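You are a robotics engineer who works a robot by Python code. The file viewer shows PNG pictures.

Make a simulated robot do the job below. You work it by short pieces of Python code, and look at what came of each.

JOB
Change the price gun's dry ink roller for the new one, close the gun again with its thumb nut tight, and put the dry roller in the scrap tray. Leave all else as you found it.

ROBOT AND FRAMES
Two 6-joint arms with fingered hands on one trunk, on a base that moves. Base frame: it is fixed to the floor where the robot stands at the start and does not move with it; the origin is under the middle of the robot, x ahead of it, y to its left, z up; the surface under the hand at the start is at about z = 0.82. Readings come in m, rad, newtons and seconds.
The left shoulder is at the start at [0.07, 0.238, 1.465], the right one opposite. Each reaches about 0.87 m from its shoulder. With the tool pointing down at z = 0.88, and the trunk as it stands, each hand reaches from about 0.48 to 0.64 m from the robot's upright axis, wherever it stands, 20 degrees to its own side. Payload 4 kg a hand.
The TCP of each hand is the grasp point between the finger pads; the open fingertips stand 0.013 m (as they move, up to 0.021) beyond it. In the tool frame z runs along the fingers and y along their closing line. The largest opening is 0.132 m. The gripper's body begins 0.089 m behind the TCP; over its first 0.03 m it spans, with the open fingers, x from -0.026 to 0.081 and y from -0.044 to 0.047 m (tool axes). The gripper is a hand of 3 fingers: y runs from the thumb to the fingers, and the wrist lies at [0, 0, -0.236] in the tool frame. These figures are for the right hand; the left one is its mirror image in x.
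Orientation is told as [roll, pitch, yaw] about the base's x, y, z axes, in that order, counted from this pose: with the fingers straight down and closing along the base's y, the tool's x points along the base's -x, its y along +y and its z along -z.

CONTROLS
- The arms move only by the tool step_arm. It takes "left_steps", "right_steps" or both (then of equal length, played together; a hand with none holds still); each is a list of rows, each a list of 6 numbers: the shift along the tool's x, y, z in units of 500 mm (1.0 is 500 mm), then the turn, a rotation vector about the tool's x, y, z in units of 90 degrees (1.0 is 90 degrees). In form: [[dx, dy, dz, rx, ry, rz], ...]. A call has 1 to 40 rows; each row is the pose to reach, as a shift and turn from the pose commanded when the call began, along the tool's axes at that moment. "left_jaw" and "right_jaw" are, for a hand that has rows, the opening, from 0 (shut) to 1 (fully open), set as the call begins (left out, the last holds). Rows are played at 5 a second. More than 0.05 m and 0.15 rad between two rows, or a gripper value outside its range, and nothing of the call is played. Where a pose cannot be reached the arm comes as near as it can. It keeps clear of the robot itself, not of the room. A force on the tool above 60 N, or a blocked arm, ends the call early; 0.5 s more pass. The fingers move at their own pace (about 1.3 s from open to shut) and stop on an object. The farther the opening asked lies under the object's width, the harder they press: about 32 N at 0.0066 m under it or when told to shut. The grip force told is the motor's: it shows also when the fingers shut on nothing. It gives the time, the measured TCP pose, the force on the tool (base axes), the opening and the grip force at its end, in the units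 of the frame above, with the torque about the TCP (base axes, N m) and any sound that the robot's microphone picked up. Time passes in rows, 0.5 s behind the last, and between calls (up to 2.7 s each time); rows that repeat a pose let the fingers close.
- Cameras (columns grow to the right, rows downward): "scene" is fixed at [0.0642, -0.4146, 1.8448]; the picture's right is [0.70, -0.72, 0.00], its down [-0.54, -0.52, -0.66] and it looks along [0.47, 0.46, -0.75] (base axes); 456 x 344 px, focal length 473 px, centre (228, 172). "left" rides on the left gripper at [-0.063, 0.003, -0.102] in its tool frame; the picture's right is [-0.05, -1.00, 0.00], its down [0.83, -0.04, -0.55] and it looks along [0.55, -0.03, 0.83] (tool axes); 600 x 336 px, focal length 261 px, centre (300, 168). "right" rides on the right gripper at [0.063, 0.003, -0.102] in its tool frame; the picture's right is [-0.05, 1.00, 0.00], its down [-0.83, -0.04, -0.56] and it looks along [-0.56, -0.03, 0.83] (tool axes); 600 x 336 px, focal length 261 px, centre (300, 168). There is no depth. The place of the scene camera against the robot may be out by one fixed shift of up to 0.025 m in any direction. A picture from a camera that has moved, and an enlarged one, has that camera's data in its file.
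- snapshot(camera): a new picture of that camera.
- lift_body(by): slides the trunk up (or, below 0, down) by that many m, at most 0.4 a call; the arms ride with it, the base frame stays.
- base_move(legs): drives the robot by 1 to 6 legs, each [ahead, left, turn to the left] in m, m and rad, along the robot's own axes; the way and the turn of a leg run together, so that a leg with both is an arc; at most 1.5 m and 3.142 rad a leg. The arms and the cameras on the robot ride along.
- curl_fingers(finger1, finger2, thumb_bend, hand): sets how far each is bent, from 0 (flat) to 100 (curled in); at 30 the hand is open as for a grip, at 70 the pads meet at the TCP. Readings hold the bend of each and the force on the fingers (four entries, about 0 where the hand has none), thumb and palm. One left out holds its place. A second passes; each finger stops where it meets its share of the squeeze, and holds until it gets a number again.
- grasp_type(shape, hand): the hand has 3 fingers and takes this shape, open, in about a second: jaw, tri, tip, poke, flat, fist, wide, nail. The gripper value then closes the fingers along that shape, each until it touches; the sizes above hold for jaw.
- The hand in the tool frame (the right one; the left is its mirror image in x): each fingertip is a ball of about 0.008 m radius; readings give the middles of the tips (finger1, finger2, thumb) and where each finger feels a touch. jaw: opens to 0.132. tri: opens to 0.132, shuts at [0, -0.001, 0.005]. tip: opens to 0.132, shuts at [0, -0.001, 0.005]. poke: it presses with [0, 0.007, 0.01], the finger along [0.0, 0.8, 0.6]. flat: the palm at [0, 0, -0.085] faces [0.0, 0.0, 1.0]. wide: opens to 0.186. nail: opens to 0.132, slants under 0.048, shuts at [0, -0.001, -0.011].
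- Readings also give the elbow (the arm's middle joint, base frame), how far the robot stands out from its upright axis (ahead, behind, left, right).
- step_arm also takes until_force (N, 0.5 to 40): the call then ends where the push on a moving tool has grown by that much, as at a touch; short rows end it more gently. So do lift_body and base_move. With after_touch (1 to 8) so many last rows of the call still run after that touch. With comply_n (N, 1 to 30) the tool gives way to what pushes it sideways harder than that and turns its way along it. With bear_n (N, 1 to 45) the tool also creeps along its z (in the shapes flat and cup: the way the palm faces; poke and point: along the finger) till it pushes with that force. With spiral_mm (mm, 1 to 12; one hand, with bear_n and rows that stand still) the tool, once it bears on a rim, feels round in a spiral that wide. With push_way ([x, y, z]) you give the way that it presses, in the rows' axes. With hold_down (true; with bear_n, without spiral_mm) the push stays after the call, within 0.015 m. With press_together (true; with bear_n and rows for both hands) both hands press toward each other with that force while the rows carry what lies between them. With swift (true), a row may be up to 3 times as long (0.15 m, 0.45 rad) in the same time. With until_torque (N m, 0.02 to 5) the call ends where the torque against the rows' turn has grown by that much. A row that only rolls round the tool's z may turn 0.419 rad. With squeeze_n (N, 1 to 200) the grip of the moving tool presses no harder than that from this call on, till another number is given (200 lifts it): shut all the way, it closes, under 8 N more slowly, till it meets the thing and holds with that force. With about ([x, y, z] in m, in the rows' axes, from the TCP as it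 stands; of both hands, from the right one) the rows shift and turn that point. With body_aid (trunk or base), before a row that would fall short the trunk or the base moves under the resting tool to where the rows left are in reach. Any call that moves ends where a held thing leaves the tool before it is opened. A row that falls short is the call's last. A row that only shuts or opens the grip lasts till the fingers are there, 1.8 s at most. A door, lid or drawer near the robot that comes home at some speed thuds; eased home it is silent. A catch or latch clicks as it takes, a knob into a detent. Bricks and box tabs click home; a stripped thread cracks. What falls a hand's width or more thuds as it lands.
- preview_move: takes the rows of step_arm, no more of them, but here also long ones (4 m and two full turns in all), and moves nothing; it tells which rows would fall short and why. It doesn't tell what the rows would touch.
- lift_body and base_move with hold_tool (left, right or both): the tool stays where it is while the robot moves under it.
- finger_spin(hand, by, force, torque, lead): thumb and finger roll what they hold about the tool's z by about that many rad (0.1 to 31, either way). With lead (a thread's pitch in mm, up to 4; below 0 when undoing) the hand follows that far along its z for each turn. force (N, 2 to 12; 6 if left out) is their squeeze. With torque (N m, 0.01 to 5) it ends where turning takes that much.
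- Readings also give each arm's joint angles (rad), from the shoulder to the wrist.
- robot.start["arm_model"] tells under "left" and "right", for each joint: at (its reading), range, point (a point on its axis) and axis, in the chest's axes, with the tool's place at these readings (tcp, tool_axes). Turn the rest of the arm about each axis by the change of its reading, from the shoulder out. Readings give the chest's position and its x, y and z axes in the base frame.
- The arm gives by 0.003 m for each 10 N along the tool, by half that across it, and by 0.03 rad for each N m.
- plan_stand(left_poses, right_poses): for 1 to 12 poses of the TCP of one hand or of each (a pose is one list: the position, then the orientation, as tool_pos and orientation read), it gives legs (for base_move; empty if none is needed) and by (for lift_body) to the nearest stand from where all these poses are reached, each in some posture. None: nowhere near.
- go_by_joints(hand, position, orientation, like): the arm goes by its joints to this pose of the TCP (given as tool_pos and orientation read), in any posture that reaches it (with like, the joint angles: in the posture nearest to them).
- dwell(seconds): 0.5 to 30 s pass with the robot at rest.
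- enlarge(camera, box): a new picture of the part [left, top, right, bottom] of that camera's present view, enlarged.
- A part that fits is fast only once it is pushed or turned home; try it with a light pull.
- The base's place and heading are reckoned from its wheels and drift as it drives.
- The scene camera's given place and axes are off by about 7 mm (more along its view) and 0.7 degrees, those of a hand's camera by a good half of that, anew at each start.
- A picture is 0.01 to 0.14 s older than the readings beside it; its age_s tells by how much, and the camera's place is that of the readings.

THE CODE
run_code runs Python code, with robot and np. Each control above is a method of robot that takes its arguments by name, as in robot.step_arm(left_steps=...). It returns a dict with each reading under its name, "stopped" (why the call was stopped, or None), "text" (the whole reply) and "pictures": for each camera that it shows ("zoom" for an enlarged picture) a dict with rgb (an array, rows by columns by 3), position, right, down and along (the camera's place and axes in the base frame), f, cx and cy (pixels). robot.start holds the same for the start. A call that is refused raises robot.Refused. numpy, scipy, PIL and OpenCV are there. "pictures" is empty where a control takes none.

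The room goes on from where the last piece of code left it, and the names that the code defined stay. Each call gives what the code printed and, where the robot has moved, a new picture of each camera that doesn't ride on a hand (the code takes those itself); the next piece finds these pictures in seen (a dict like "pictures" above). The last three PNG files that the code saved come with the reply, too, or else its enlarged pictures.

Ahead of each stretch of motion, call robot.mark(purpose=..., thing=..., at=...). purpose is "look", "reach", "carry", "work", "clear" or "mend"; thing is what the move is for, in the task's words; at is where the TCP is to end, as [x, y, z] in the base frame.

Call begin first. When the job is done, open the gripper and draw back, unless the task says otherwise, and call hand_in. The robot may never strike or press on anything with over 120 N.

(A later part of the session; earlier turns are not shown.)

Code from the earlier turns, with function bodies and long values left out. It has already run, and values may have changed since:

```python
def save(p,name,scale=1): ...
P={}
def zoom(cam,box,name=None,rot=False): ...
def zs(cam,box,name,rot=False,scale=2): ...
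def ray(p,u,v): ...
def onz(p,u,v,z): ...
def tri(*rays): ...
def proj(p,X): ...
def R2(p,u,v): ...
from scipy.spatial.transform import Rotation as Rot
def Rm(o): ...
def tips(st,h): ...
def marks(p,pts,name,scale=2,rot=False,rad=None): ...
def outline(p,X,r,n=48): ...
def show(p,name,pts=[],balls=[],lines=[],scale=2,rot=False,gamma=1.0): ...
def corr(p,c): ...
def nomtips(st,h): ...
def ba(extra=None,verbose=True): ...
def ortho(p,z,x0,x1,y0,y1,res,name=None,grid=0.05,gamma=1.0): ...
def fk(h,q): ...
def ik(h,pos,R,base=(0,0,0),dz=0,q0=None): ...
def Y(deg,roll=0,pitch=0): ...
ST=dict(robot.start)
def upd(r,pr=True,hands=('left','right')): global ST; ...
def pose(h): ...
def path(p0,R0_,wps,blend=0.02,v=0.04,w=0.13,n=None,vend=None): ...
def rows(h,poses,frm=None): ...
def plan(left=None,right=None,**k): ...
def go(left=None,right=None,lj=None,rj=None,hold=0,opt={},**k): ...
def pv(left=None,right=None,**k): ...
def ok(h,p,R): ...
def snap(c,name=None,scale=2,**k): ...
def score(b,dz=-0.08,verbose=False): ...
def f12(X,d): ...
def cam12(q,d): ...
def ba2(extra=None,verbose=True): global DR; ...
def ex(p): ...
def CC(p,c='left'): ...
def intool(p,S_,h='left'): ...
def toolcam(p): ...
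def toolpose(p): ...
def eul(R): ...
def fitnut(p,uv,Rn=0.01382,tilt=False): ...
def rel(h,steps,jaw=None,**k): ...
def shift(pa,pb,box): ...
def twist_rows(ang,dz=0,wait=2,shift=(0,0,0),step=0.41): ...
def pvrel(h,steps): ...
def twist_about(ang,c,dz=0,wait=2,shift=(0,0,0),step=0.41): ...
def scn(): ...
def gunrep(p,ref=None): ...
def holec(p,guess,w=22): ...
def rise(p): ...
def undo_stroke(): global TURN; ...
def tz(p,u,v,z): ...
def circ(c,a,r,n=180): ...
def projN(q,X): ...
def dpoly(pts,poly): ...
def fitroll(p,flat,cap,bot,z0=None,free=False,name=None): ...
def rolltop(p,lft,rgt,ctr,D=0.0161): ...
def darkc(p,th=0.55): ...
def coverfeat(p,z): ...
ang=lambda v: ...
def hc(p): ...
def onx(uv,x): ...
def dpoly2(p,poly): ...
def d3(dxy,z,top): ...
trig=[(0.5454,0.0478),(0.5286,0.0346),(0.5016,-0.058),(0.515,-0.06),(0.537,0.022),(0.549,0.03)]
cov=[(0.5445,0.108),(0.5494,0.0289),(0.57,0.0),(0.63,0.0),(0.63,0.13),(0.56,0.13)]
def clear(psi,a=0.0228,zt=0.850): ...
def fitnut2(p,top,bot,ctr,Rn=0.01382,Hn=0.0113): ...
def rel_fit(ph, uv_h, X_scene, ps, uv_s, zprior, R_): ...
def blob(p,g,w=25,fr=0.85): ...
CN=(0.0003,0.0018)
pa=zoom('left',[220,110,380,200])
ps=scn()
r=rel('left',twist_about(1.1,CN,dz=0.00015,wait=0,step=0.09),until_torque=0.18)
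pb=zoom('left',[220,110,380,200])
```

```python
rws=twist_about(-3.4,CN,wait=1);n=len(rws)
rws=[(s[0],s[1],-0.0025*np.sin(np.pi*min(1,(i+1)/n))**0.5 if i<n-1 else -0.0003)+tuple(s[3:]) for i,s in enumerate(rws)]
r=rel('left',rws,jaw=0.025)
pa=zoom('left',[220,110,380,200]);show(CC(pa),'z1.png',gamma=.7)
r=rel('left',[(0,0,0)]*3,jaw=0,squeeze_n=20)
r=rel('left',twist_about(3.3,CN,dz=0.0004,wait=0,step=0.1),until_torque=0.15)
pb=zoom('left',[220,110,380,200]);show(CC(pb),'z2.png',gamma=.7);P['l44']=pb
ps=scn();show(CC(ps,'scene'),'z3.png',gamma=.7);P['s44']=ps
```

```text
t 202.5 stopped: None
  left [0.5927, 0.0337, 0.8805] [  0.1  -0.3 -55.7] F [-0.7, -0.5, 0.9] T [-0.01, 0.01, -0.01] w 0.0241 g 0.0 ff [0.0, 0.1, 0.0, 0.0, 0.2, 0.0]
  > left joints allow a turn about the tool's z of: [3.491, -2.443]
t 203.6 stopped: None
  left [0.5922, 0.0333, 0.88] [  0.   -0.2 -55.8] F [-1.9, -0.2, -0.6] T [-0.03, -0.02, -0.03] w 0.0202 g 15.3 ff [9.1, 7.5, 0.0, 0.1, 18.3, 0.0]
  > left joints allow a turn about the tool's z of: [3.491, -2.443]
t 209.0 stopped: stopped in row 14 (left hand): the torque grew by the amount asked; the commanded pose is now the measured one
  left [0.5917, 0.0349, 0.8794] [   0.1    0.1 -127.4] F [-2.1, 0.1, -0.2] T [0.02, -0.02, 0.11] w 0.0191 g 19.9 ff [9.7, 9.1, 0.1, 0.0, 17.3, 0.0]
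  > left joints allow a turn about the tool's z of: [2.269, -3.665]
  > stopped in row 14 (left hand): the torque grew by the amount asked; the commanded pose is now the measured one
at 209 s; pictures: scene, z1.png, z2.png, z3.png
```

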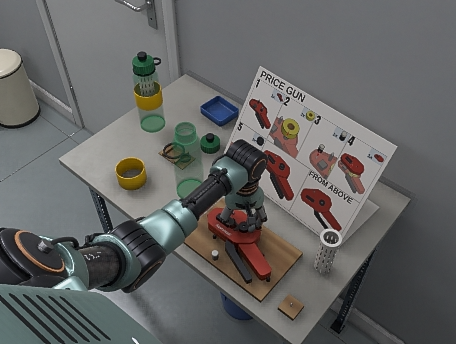

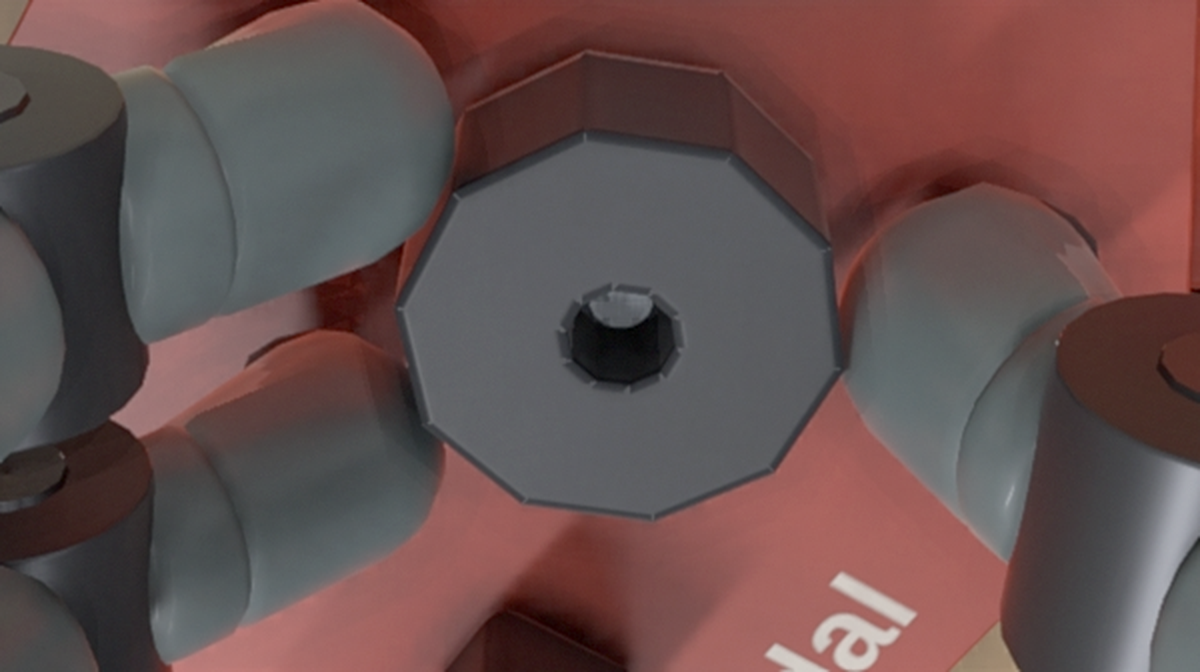

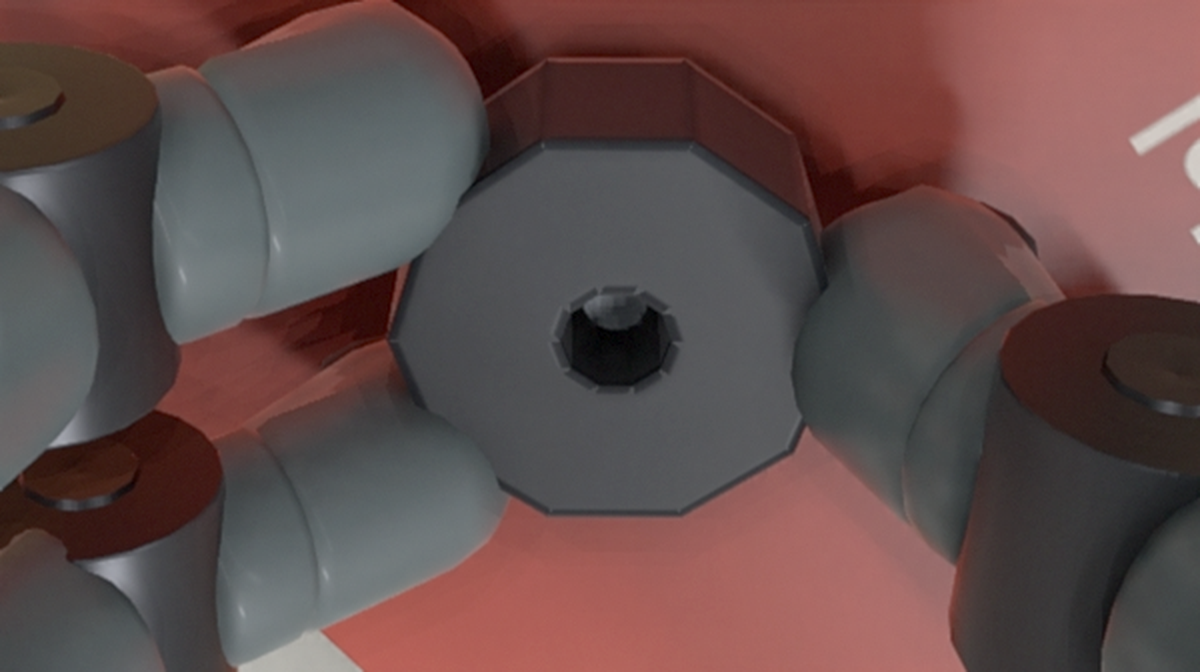

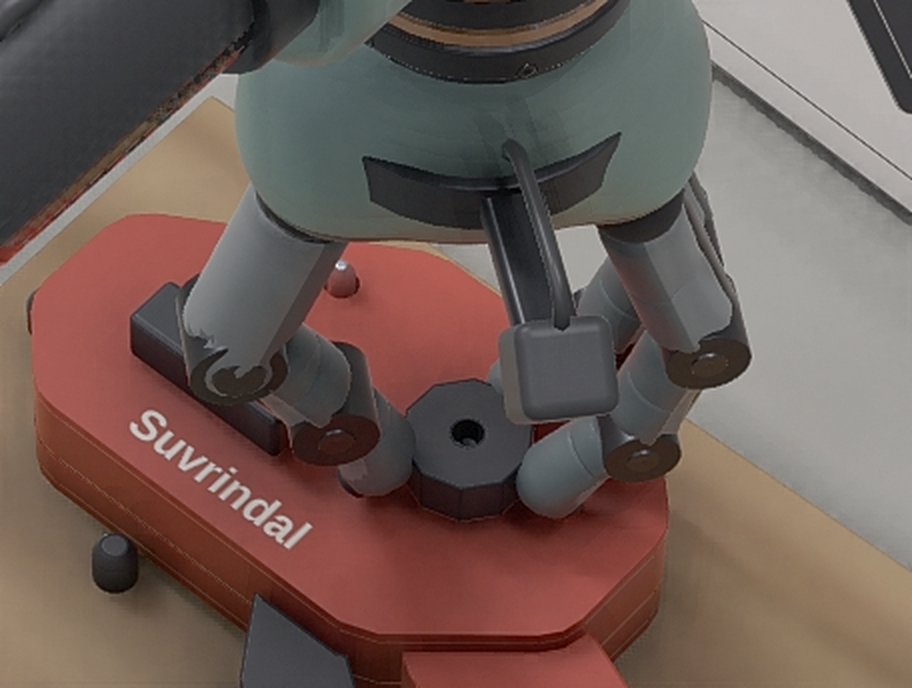

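```python
def nutang(p,ctr,v):  # angle of a top corner in the tool frame
    a=tz(p,*v,0.0005)-tz(p,*ctr,0.0005);return np.degrees(np.arctan2(a[1],a[0]))
y0=np.degrees(ST['left_orientation'][2])
r=rel('left',twist_about(0.35,CN,wait=0,step=0.035),until_torque=0.14)
pb=zoom('left',[220,110,380,200]);show(CC(pb),'z1.png',gamma=.7);P['l45']=pb
ps=scn();show(CC(ps,'scene'),'z2.png',gamma=.7);P['s45']=ps
print('turned',np.degrees(ST['left_orientation'][2])-y0)
for n,bx in[('peg',(85,545,130,600)),('text',(135,415,215,500)),('trigger',(230,590,300,670)),('grip',(390,640,470,670))]: print(n,shift(P['s44'],ps,bx))
```

```text
t 212.5 stopped: None
  left [0.592, 0.0367, 0.8797] [  -0.2    0.3 -147.1] F [-1.1, 0.8, -0.3] T [-0.01, 0.03, 0.22] w 0.0188 g 20.0 ff [9.1, 11.0, 0.0, 0.0, 17.0, 0.0]
  > left joints allow a turn about the tool's z of: [1.92, -4.014]
turned -19.767043932013422
peg (array([0., 0.]), 1.0)
text (array([-2.5, -0.5]), 0.99)
trigger (array([-4.,  0.]), 0.98)
grip (array([-4.5,  1.5]), 0.97)
at 212 s; pictures: scene, z1.png, z2.png
```

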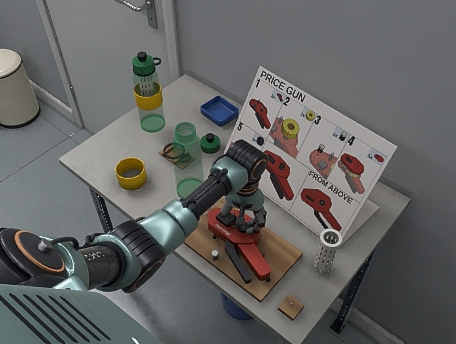

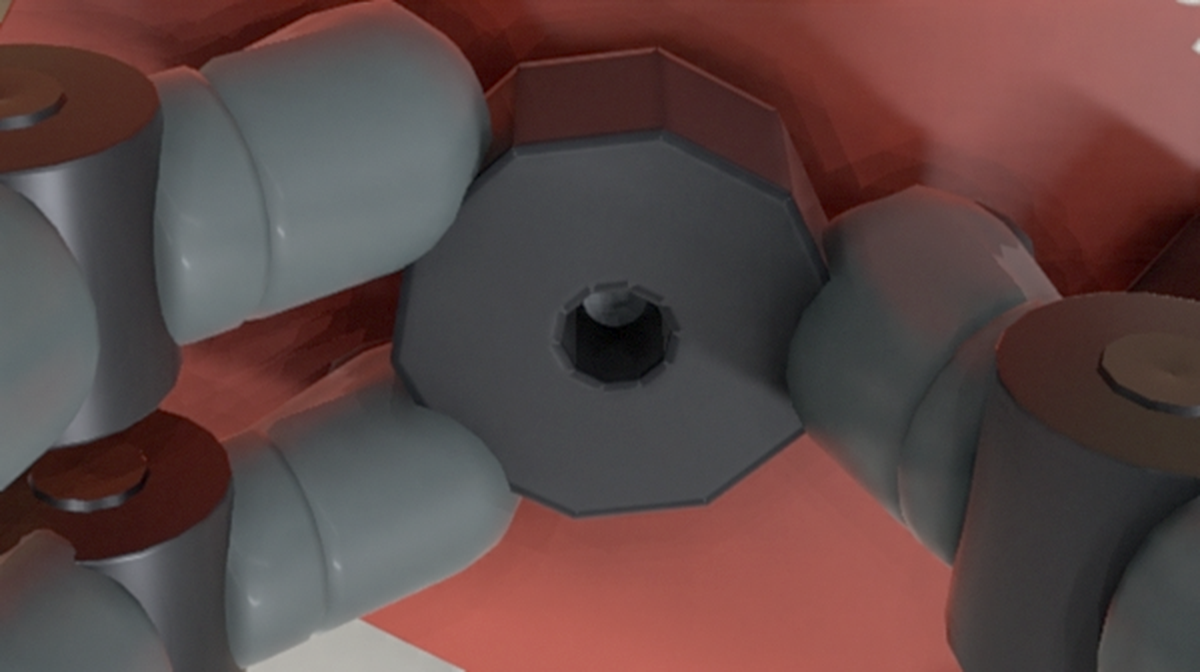

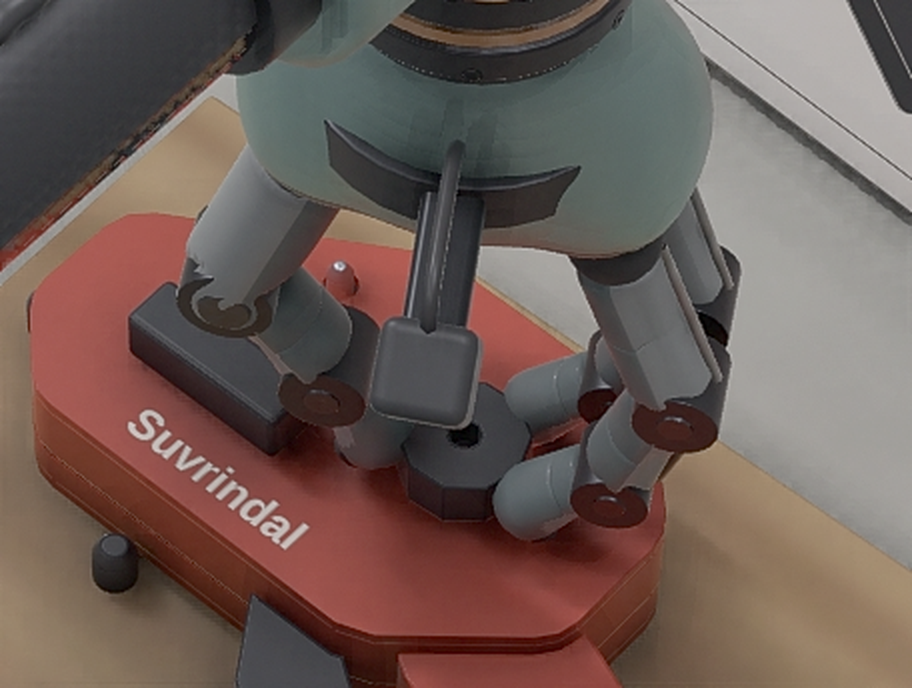

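```python
y0=np.degrees(ST['left_orientation'][2])
r=rel('left',twist_about(0.42,CN,wait=2,step=0.035),jaw=0,squeeze_n=30,until_torque=0.15)
pb=zoom('left',[220,110,380,200]);show(CC(pb),'z1.png',gamma=.7);P['l46']=pb
ps=scn();show(CC(ps,'scene'),'z2.png',gamma=.7);P['s46']=ps
print('turned',np.degrees(ST['left_orientation'][2])-y0)
for n,bx in[('peg',(85,545,130,600)),('text',(135,415,215,500)),('trigger',(230,590,300,670)),('grip',(390,640,470,670))]: print(n,shift(P['s45'],ps,bx))
```

```text
t 216.1 stopped: None
  left [0.5942, 0.0366, 0.8778] [  -0.1    0.3 -171.3] F [-0.2, 2.3, -0.2] T [-0.04, 0.0, 0.24] w 0.0191 g 30.4 ff [13.8, 17.7, 0.1, 0.0, 27.0, 0.0]
  > left joints allow a turn about the tool's z of: [1.396, -4.363]
turned -24.12152317500764
peg (array([0., 0.]), 1.0)
text (array([ 0. , -0.5]), 0.99)
trigger (array([0., 0.]), 0.99)
grip (array([0., 0.]), 0.99)
at 216 s; pictures: scene, z1.png, z2.png
```

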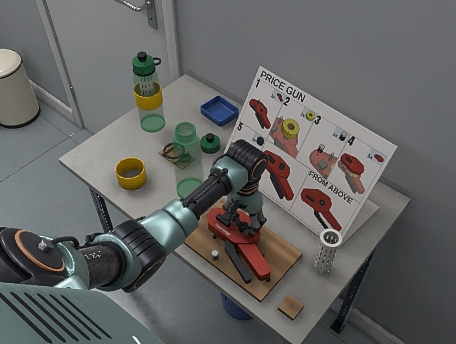

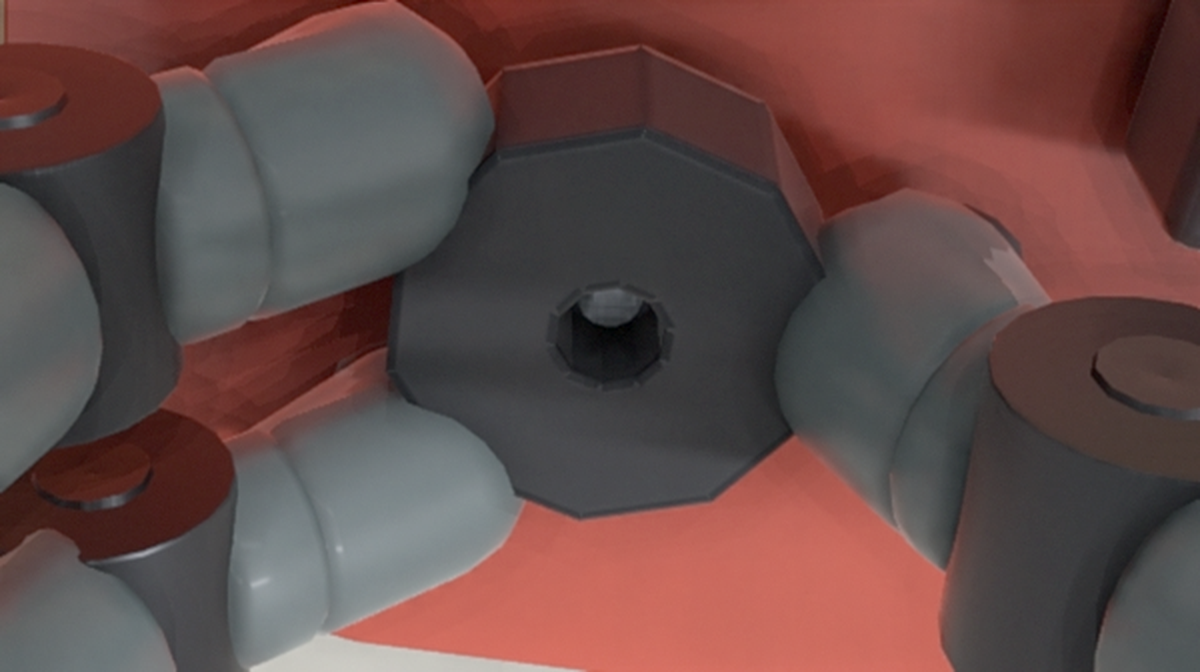

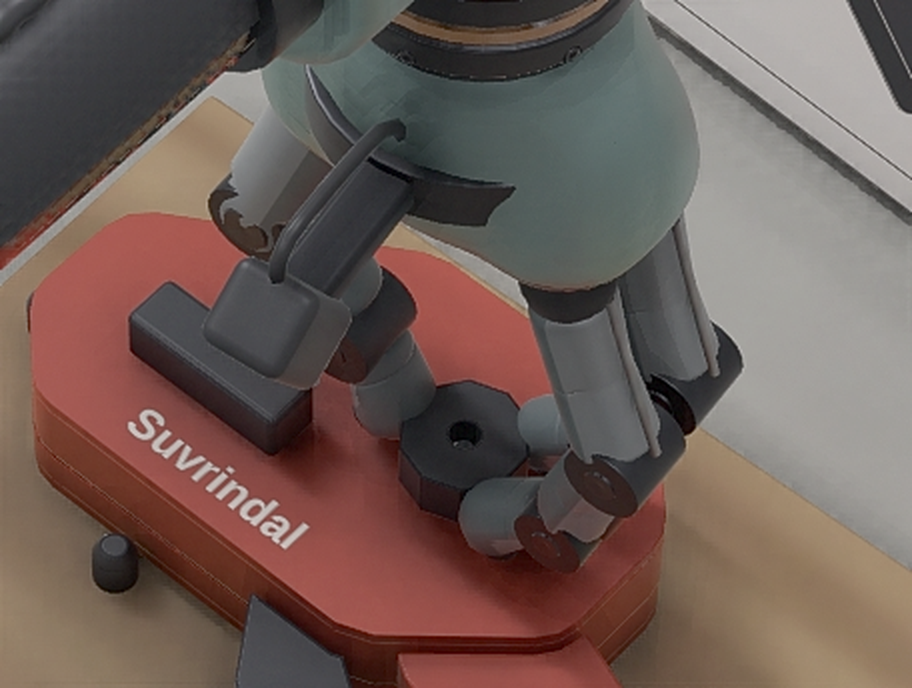

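```python
print(r['text'])
for i in range(3):
    r2=robot.dwell(seconds=0.5);print(r2['left_ft_torque'],r2['left_ft_force'])
print([k for k in r2 if 'mean' in k or 'sound' in k])
P['l46z']=zoom('left',[280,135,330,175]);show(CC(P['l46z']),'z1.png',gamma=.6)
```

```text
time: 216.1
left_tool_pos: [0.5942, 0.0366, 0.8778]
left_orientation: [-0.001, 0.006, -2.989]
left_ft_force: [-0.2, 2.3, -0.2]
left_ft_torque: [-0.04, 0.0, 0.24]
left_width: 0.0191
left_grip_force: 30.4
left_shape: tip
left_bend: [65.0, 66.0, 65.0]
left_finger forces: [13.8, 17.7, 0.1, 0.0, 27.0, 0.0]
left_fingertips: [[-0.0124, 0.0173, 0.0052], [0.0121, 0.0153, 0.004], [-0.0001, -0.0161, 0.0035]]
left_touch: [[-0.0075, 0.0139, 0.0047], [0.0077, 0.0113, 0.0037], [-0.0006, -0.0111, 0.0026]]
left_joint angles: [0.497, 0.344, 0.0, 1.091, 0.298, -1.604, -1.454]
left_elbow: [0.2751, 0.0158, 1.1329]
right_tool_pos: [0.5541, -0.5429, 1.0126]
right_orientation: [-0.001, 0.001, -0.122]
right_ft_force: [0.2, 0.6, -0.3]
right_ft_torque: [-0.02, 0.03, -0.01]
right_width: 0.1319
right_grip_force: 0.0
right_shape: jaw
right_bend: [30.0, 30.0, 30.0]
right_finger forces: [0.0, 0.0, 0.0, 0.1, 0.0, 0.0]
right_fingertips: [[0.0124, 0.0746, 0.0048], [-0.0123, 0.0738, 0.0046], [-0.0001, -0.0749, 0.0039]]
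right_joint angles: [0.642, -0.148, 0.0, 1.346, -0.131, -1.99, -1.534]
right_elbow: [0.2492, -0.5226, 1.1507]
left joints allow a turn about the tool's z of: [1.396, -4.363]
trunk travel left (down, up): [-0.83, 0.11]
robot x, y, heading: [-0.0132, -0.2983, -0.124]
stands out: [0.628, 0.237, 0.467, 0.299]
chest position: [-0.0031, -0.2963, 1.3835]
chest axes: [[0.9926, -0.1217, -0.0033], [0.1217, 0.9926, -0.0011], [0.0034, 0.0007, 1.0]]
[-0.02, -0.03, 0.25] [0.6, 1.6, 0.0]
[-0.03, -0.01, 0.26] [-0.1, 2.4, -0.6]
[-0.01, -0.02, 0.21] [0.5, 2.1, 1.1]
['left_mean force', 'right_mean force']
at 218 s; pictures: scene, z1.png
```

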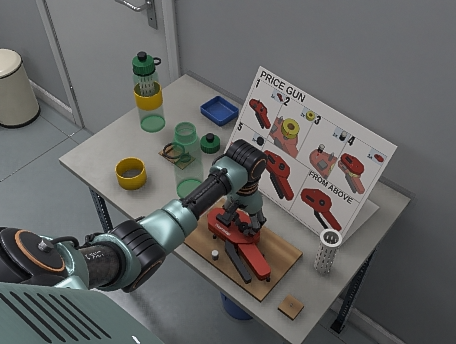

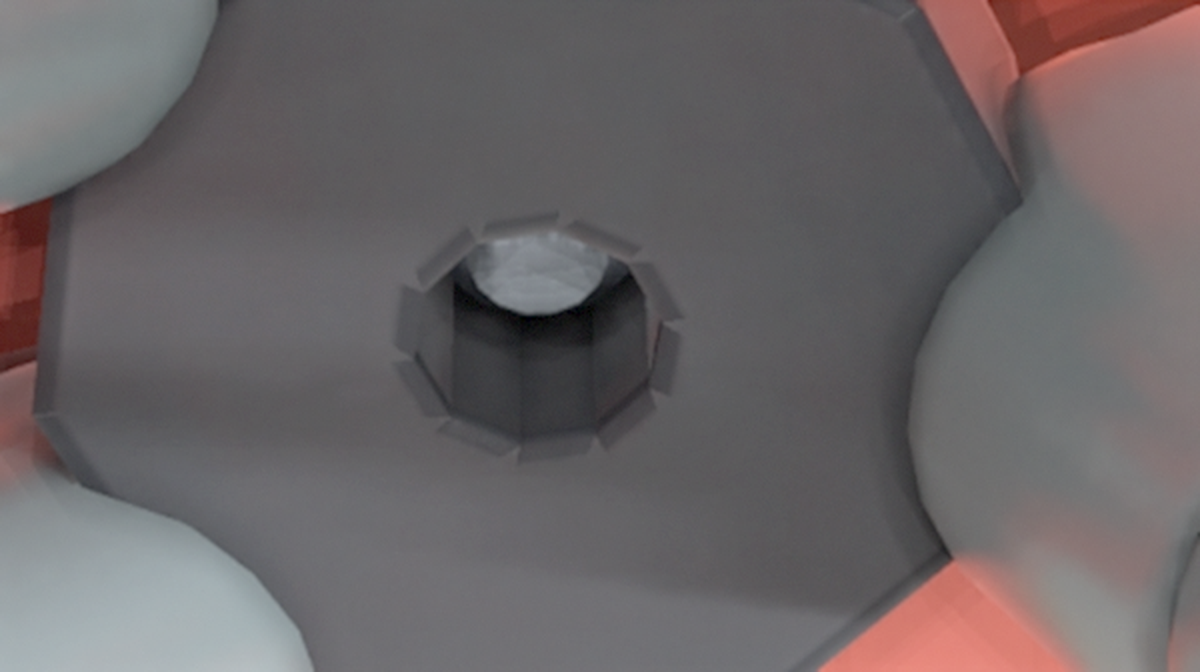

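```python
r=rel('left',twist_about(0.28,CN,wait=0,step=0.05),until_torque=0.11)
Ts=[r['left_ft_torque'][2]]+[robot.dwell(seconds=0.5)['left_ft_torque'][2] for i in range(2)];print(Ts,np.mean(Ts))
pb=zoom('left',[220,110,380,200]);show(CC(pb),'z1.png',gamma=.7);P['l47']=pb
ps=scn();show(CC(ps,'scene'),'z2.png',gamma=.7);P['s47']=ps
for n,bx in[('peg',(85,545,130,600)),('text',(135,415,215,500)),('trigger',(230,590,300,670)),('grip',(390,640,470,670))]: print(n,shift(P['s46'],ps,bx))
```

```text
t 219.1 stopped: None
  left [0.5944, 0.0367, 0.8778] [ -0.1   0.  173. ] F [-1.4, 0.6, 0.1] T [-0.07, 0.05, 0.31] w 0.0191 g 30.2 ff [15.6, 17.7, 0.0, 0.0, 26.4, 0.0]
  > left joints allow a turn about the tool's z of: [1.222, -4.712]
[0.31, 0.3, 0.29] 0.3
peg (array([0., 0.]), 1.0)
text (array([-2.5, -0.5]), 0.98)
trigger (array([-4.5,  0. ]), 0.97)
grip (array([-5.5,  1.5]), 0.97)
at 220 s; pictures: scene, z1.png, z2.png
```

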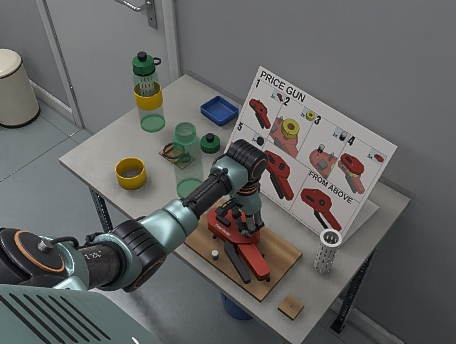

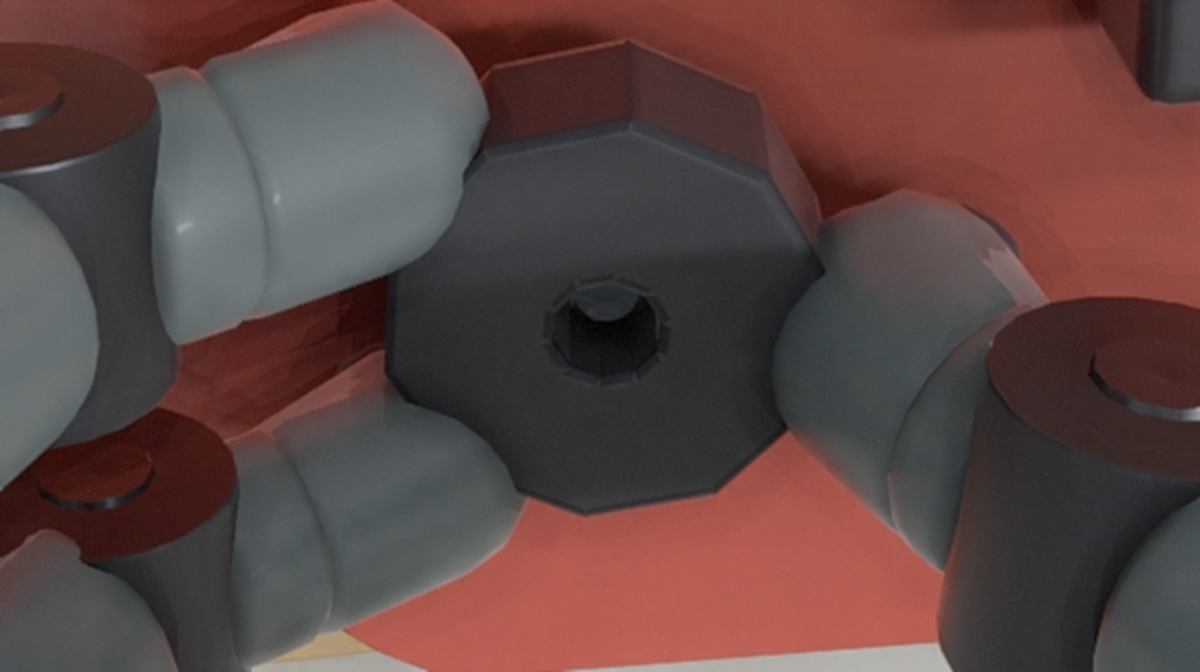

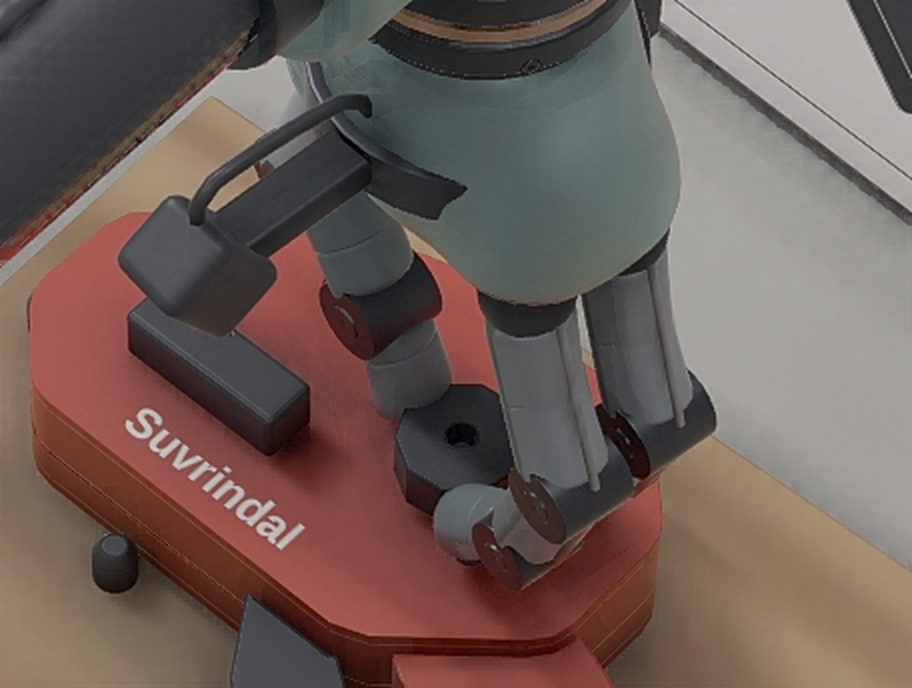

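```python
r=rel('left',twist_about(0.15,CN,wait=0,step=0.05),until_torque=0.08)
p0,R_=pose('left')
robot.mark(purpose='clear',thing='thumb nut',at=list(p0+[0,0,0.035]))
r=rel('left',[(0,0,0)],jaw=0.028)
pb=zoom('left',[220,110,380,200]);show(CC(pb),'z1.png',gamma=.7);P['l48']=pb
DP=np.array([0.4994,0.0383,0.8545])
RD=Y(-150)
tgt=DP-RD@np.array([0.0005,0.0031,0.0])
for yw in(-180,-150,-120,-90):
    R=Y(yw);T_=DP-R@np.array([0.0005,0.0031,0]);o=[]
    for c,rr in[((s*.012,.018,.005),.0085) for s in(-1,1)]+[((s*.012,.034,-.012),.009) for s in(-1,1)]+[((0,-.019,.004),.0087),((0,-.029,-.015),.009)]:
        X=T_+R@np.array(c);o.append(min(d3(dpoly2(X,trig),X[2],.852),d3(dpoly2(X,cov),X[2],.864))-rr)
    print(yw,np.round(np.array(o)*1000,1))
```

```text
t 221.2 stopped: None
  left [0.5946, 0.0366, 0.8778] [  0.    0.  164.2] F [-2.2, -0.7, -0.6] T [-0.07, 0.04, 0.3] w 0.0192 g 29.7 ff [16.6, 17.5, 0.0, 0.0, 26.7, 0.1]
  > left joints allow a turn about the tool's z of: [1.047, -4.887]
t 222.4 stopped: None
  left [0.5961, 0.0368, 0.8807] [ -0.1   0.2 163.7] F [-1.5, 0.0, 0.5] T [0.01, 0.0, -0.01] w 0.027 g 0.0 ff [0.6, 0.2, 0.1, 0.0, 0.0, 0.1]
  > left joints allow a turn about the tool's z of: [1.047, -4.887]
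-180 [28.4  5.4 26.5  8.3 30.6 39.2]
-150 [18.4  1.9 12.1  5.5 37.8 49. ]
-120 [ 9.1  3.7  5.6  5.5 42.  53.9]
-90 [ 2.8 12.4  5.5  8.9 41.4 53.3]
at 222 s; pictures: scene, z1.png
```

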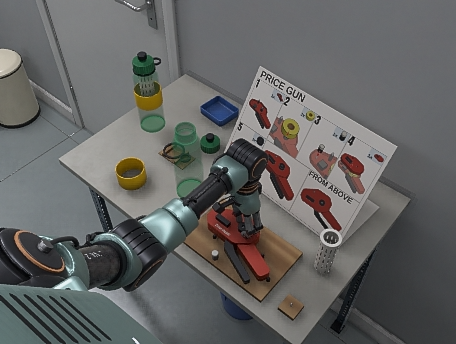

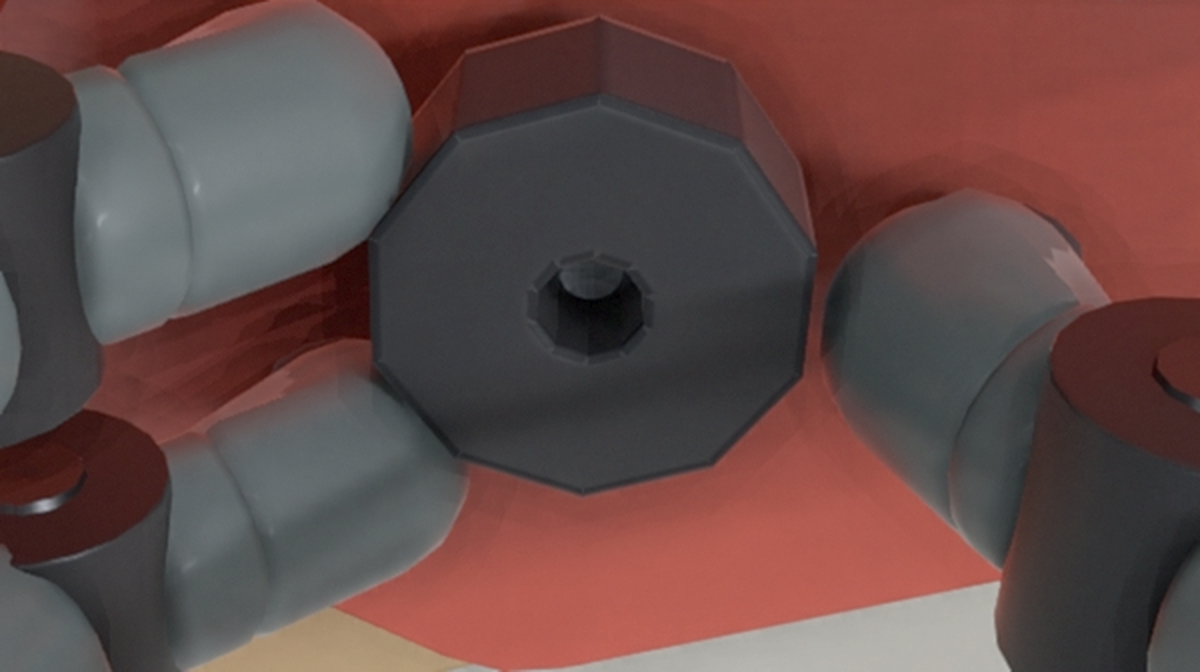

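```python
Zt=zoom('scene',[185,85,261,142]);q=CC(Zt,'scene')
b=onz(q,428/2,501/2,0.8205);t=tri(R2(q,428,437),(b,np.array([0,0,1.])))[0];print(b,t)
cs=np.array([onz(q,u/2,v/2,t[2]) for u,v in[(400,130),(185,262),(428,437),(644,293)]]);print(cs,cs.mean(0));TRAY=cs.mean(0)
q=CC(P['scene2'],'scene')
b2=onz(q,306/2,247/2,0.823);print('bottle2',b2,tri(R2(q,284,108),(b2,np.array([0,0,1.])))[0])
b1=onz(q,381/2,380/2,0.823);print('bottle1',b1,tri(R2(q,371,260),(b1,np.array([0,0,1.])))[0])
print('bucket front',onz(q,478/2,640/2,0),onz(q,447/2,605/2,0.05))
def tilt(yaw,deg): return Rot.from_euler('y',-deg,degrees=True).as_matrix()@Y(yaw)
def segd(a,b,c,top,r):
    return min(d3(np.linalg.norm((a+(b-a)*u)[:2]-c[:2])-r,(a+(b-a)*u)[2],top) for u in np.linspace(0,1,30))
for base,tl in[((0.165,0.17,-0.124),20),((0.19,0.17,-0.2),10),((0.2,0.18,-0.3),0),((0.18,0.17,-0.25),10),((0.18,0.15,-0.3),12)]:
    for z in(0.853,0.95):
        qq,e,m,pts=ik('left',(TRAY[0]-0.005,TRAY[1],z),tilt(180,tl),base=base,dz=-0.08,q0=[.8,.1,0,.6,0,-1.3,-1.6])
        print(base,tl,z,qq.round(2),'err %.4f'%e,'elbow',pts[3].round(2),'gap b1 %.3f b2 %.3f'%(segd(pts[3],pts[5],b1,1.05,.038)-.058,segd(pts[3],pts[5],b2,1.08,.05)-.058),'right hand',(np.array(base[:2])+Rot.from_euler('z',base[2]).as_matrix()[:2,:2]@[.588,-.175]).round(2))
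```

```text
[0.847  0.3699 0.8205] [0.8471 0.3698 0.8431]
[[0.9286 0.4626 0.8431]
 [0.8501 0.4646 0.8431]
 [0.8472 0.3697 0.8431]
 [0.9269 0.3687 0.8431]] [0.8882 0.4164 0.8431]
bottle2 [0.7055 0.5301 0.823 ] [0.7059 0.5299 1.0814]
bottle1 [0.6061 0.2462 0.823 ] [0.6069 0.2456 1.0519]
bucket front [0.7014 0.1328 0.    ] [0.6943 0.2141 0.05  ]
(0.165, 0.17, -0.124) 20 0.853 [ 0.71  0.15  0.    0.68  0.11 -1.05 -1.56] err 0.0000 elbow [0.5  0.42 1.16] gap b1 0.094 b2 0.009 right hand [ 0.73 -0.08]
(0.165, 0.17, -0.124) 20 0.95 [ 0.66  0.17  0.    1.07  0.12 -1.39 -1.53] err 0.0000 elbow [0.49 0.43 1.15] gap b1 0.117 b2 0.046 right hand [ 0.73 -0.08]
(0.19, 0.17, -0.2) 10 0.853 [ 0.67  0.24  0.    0.76  0.18 -1.27 -1.54] err 0.0000 elbow [0.53 0.42 1.15] gap b1 0.102 b2 0.013 right hand [ 0.73 -0.12]
(0.19, 0.17, -0.2) 10 0.95 [ 0.64  0.28  0.    1.11  0.21 -1.59 -1.5 ] err 0.0000 elbow [0.53 0.43 1.15] gap b1 0.124 b2 0.046 right hand [ 0.73 -0.12]
(0.2, 0.18, -0.3) 0 0.853 [ 0.7   0.33  0.    0.68  0.25 -1.41 -1.53] err 0.0000 elbow [0.58 0.42 1.17] gap b1 0.115 b2 0.022 right hand [ 0.71 -0.16]
(0.2, 0.18, -0.3) 0 0.95 [ 0.65  0.39  0.    1.05  0.31 -1.73 -1.46] err 0.0000 elbow [0.57 0.44 1.16] gap b1 0.135 b2 0.047 right hand [ 0.71 -0.16]
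(0.18, 0.17, -0.25) 10 0.853 [ 0.65  0.29  0.    0.77  0.23 -1.27 -1.53] err 0.0000 elbow [0.53 0.42 1.16] gap b1 0.103 b2 0.013 right hand [ 0.71 -0.15]
(0.18, 0.17, -0.25) 10 0.95 [ 0.62  0.35  0.    1.11  0.27 -1.58 -1.48] err 0.0000 elbow [0.53 0.44 1.15] gap b1 0.128 b2 0.046 right hand [ 0.71 -0.15]
(0.18, 0.15, -0.3) 12 0.853 [ 0.53  0.4   0.    0.9   0.33 -1.27 -1.51] err 0.0000 elbow [0.52 0.42 1.14] gap b1 0.098 b2 0.009 right hand [ 0.69 -0.19]
(0.18, 0.15, -0.3) 12 0.95 [ 0.52  0.47  0.    1.21  0.39 -1.55 -1.44] err 0.0000 elbow [0.52 0.45 1.15] gap b1 0.130 b2 0.042 right hand [ 0.69 -0.19]
at 222 s; pictures: 380_zoom.png
```

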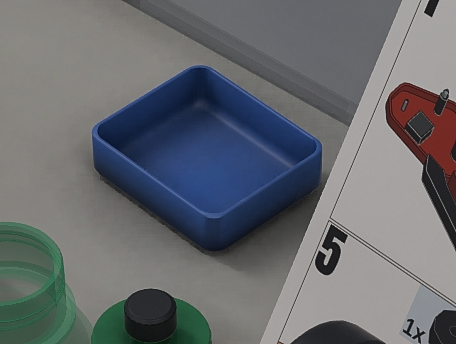

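```python
p0,R_=pose('left')
RD=Y(-192);tgt=DP-RD@np.array([0.0005,0.0031,0.0])
robot.mark(purpose='reach',thing='dry ink roller',at=list(tgt))
W=[(p0+[0,0,0.028],None),(tgt+[0,0,0.05],RD),(tgt+[0,0,0.024],RD)]
r=go(left=W,v=0.03,blend=0.012,lj=0.033)
P['l49']=zoom('left',[255,105,355,161]);show(CC(P['l49']),'z1.png',gamma=.8,pts=[DP])
P['s49']=zoom('scene',[200,200,291,268]);show(CC(P['s49'],'scene'),'z2.png',gamma=.7)
snap('left','z3.png');
```

```text
t 224.3 stopped: None
  left [0.4969, 0.0418, 0.8786] [ -0.1   0.2 167.7] F [0.4, 0.2, -0.1] T [-0.02, -0.03, 0.03] w 0.0333 g 0.0 ff [0.0, 0.0, 0.0, 0.0, 0.0, 0.0]
  > left joints allow a turn about the tool's z of: [1.222, -4.538]
at 224 s; pictures: scene, z1.png, z2.png, z3.png
```

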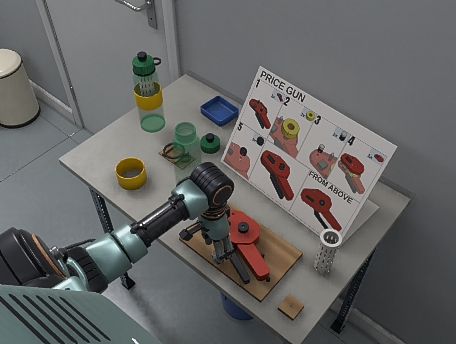

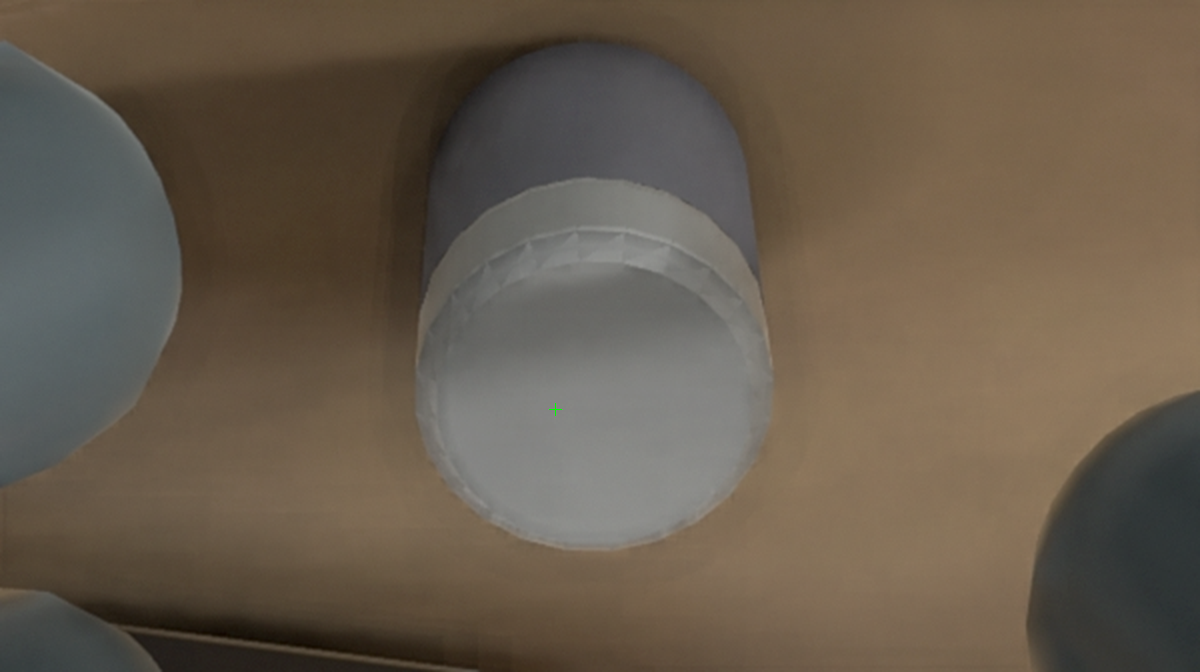

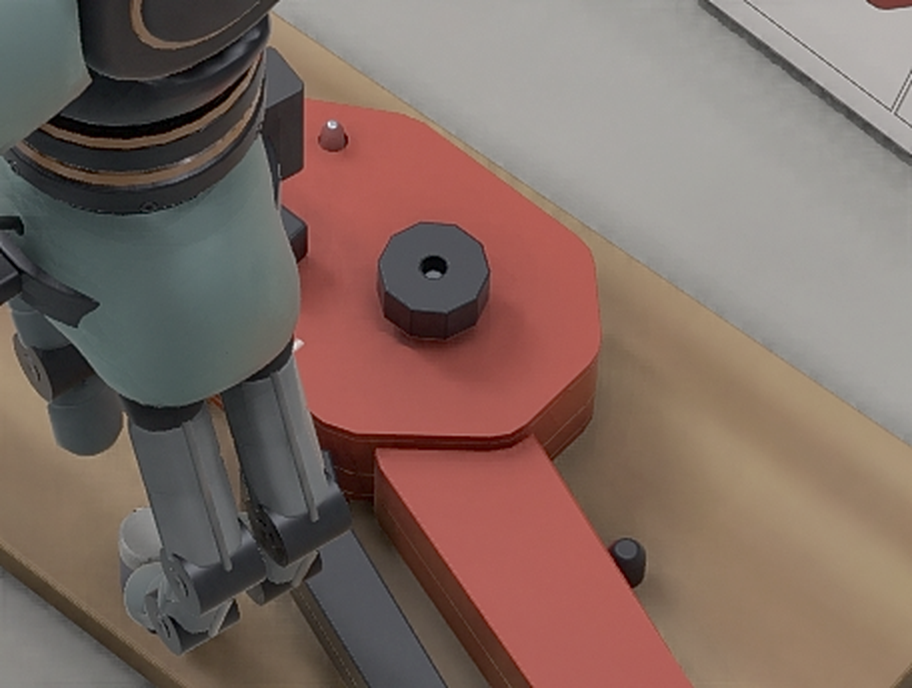

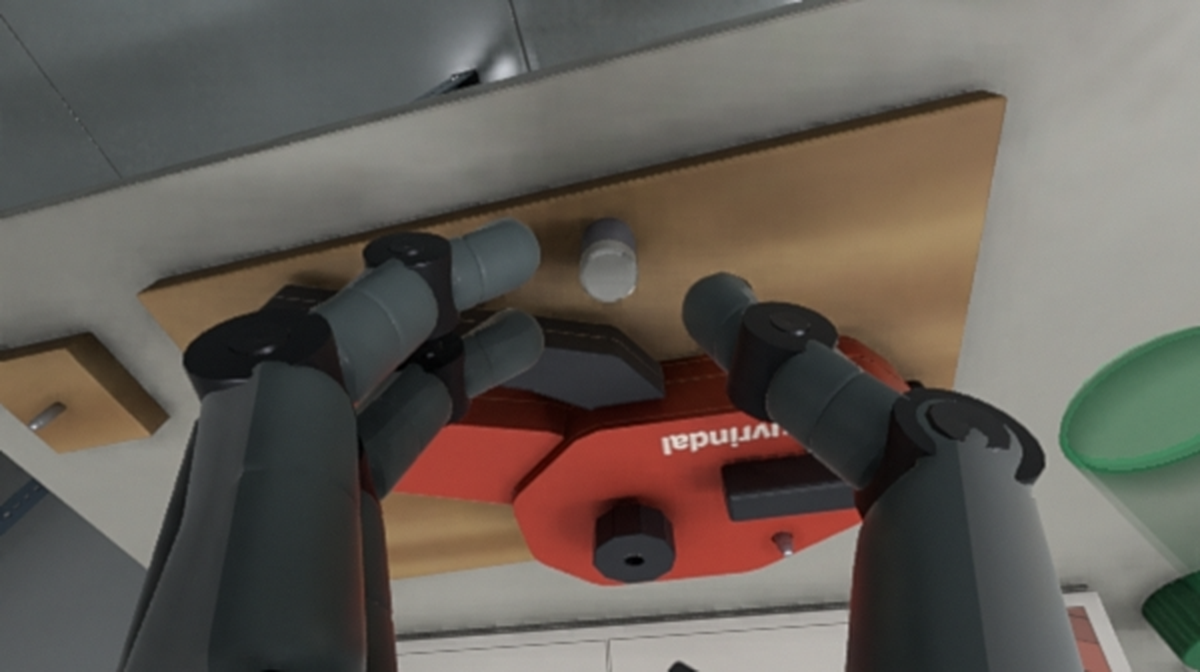

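```python
c=rolltop(P['l49'],(416,390),(774,390),(595,401));print(c)
d=c-np.array([0.0003,0.0031,0.0])
r=rel('left',[(d[0]*.5,d[1]*.5,d[2]*.2),(d[0],d[1],d[2]*.55),(d[0],d[1],d[2]*.87),tuple(d)],jaw=0.019)
pa=zoom('left',[255,115,355,185]);show(CC(pa),'z1.png',gamma=.8)
r=rel('left',[(0,0,0)]*2,jaw=0,squeeze_n=9);print(r['left_fingertips'])
pb=zoom('left',[255,115,355,185]);show(CC(pb),'z2.png',gamma=.8)
p0,R_=pose('left')
CARRY=np.array([0.57,-0.015,1.12]);RCAR=tilt(180,32)
W=[(p0+[0,0,0.05],None),((0.535,0.01,1.02),tilt(175,18)),(CARRY,RCAR)]
pv(left=W,v=0.04,blend=0.04)
qq,e,m,pts=ik('left',CARRY,RCAR,base=(-0.0132,-0.2983,-0.124),dz=-0.08,q0=[.5,.3,0,1.5,0,-1.6,-1.6]);print(qq,e,pts[3],pts[5])
```

```text
[0.002  0.0001 0.0234]
t 225.5 stopped: None
  left [0.5003, 0.0444, 0.8533] [ -0.1   0.2 167.7] F [0.7, -0.6, -0.4] T [0.0, -0.01, 0.01] w 0.0189 g 0.0 ff [0.0, 0.1, 0.0, 0.1, 0.0, 0.0]
  > left joints allow a turn about the tool's z of: [1.222, -4.712]
t 226.7 stopped: None
  left [0.5002, 0.0446, 0.8533] [ -0.1   0.2 167.7] F [-0.4, 1.2, 0.3] T [0.04, 0.03, -0.01] w 0.0062 g 8.5 ff [3.5, 3.9, 0.0, 0.1, 7.3, 0.0]
  > left joints allow a turn about the tool's z of: [1.222, -4.712]
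[[-0.0119, 0.0099, 0.0051], [0.0117, 0.0101, 0.0048], [-0.0003, -0.012, 0.0043]]
every row is in reach
left fingertips at the last pose, as now bent (base frame): [[0.563, -0.026, 1.109], [0.583, -0.026, 1.122], [0.573, -0.004, 1.116]]
[ 0.2885  0.5656  0.      2.1012  0.4897 -1.7744 -1.1985] 3.1799407691590133e-09 [0.2123 0.0863 1.1305] [ 0.4448 -0.0149  1.3204]
at 227 s; pictures: scene, z1.png, z2.png
```

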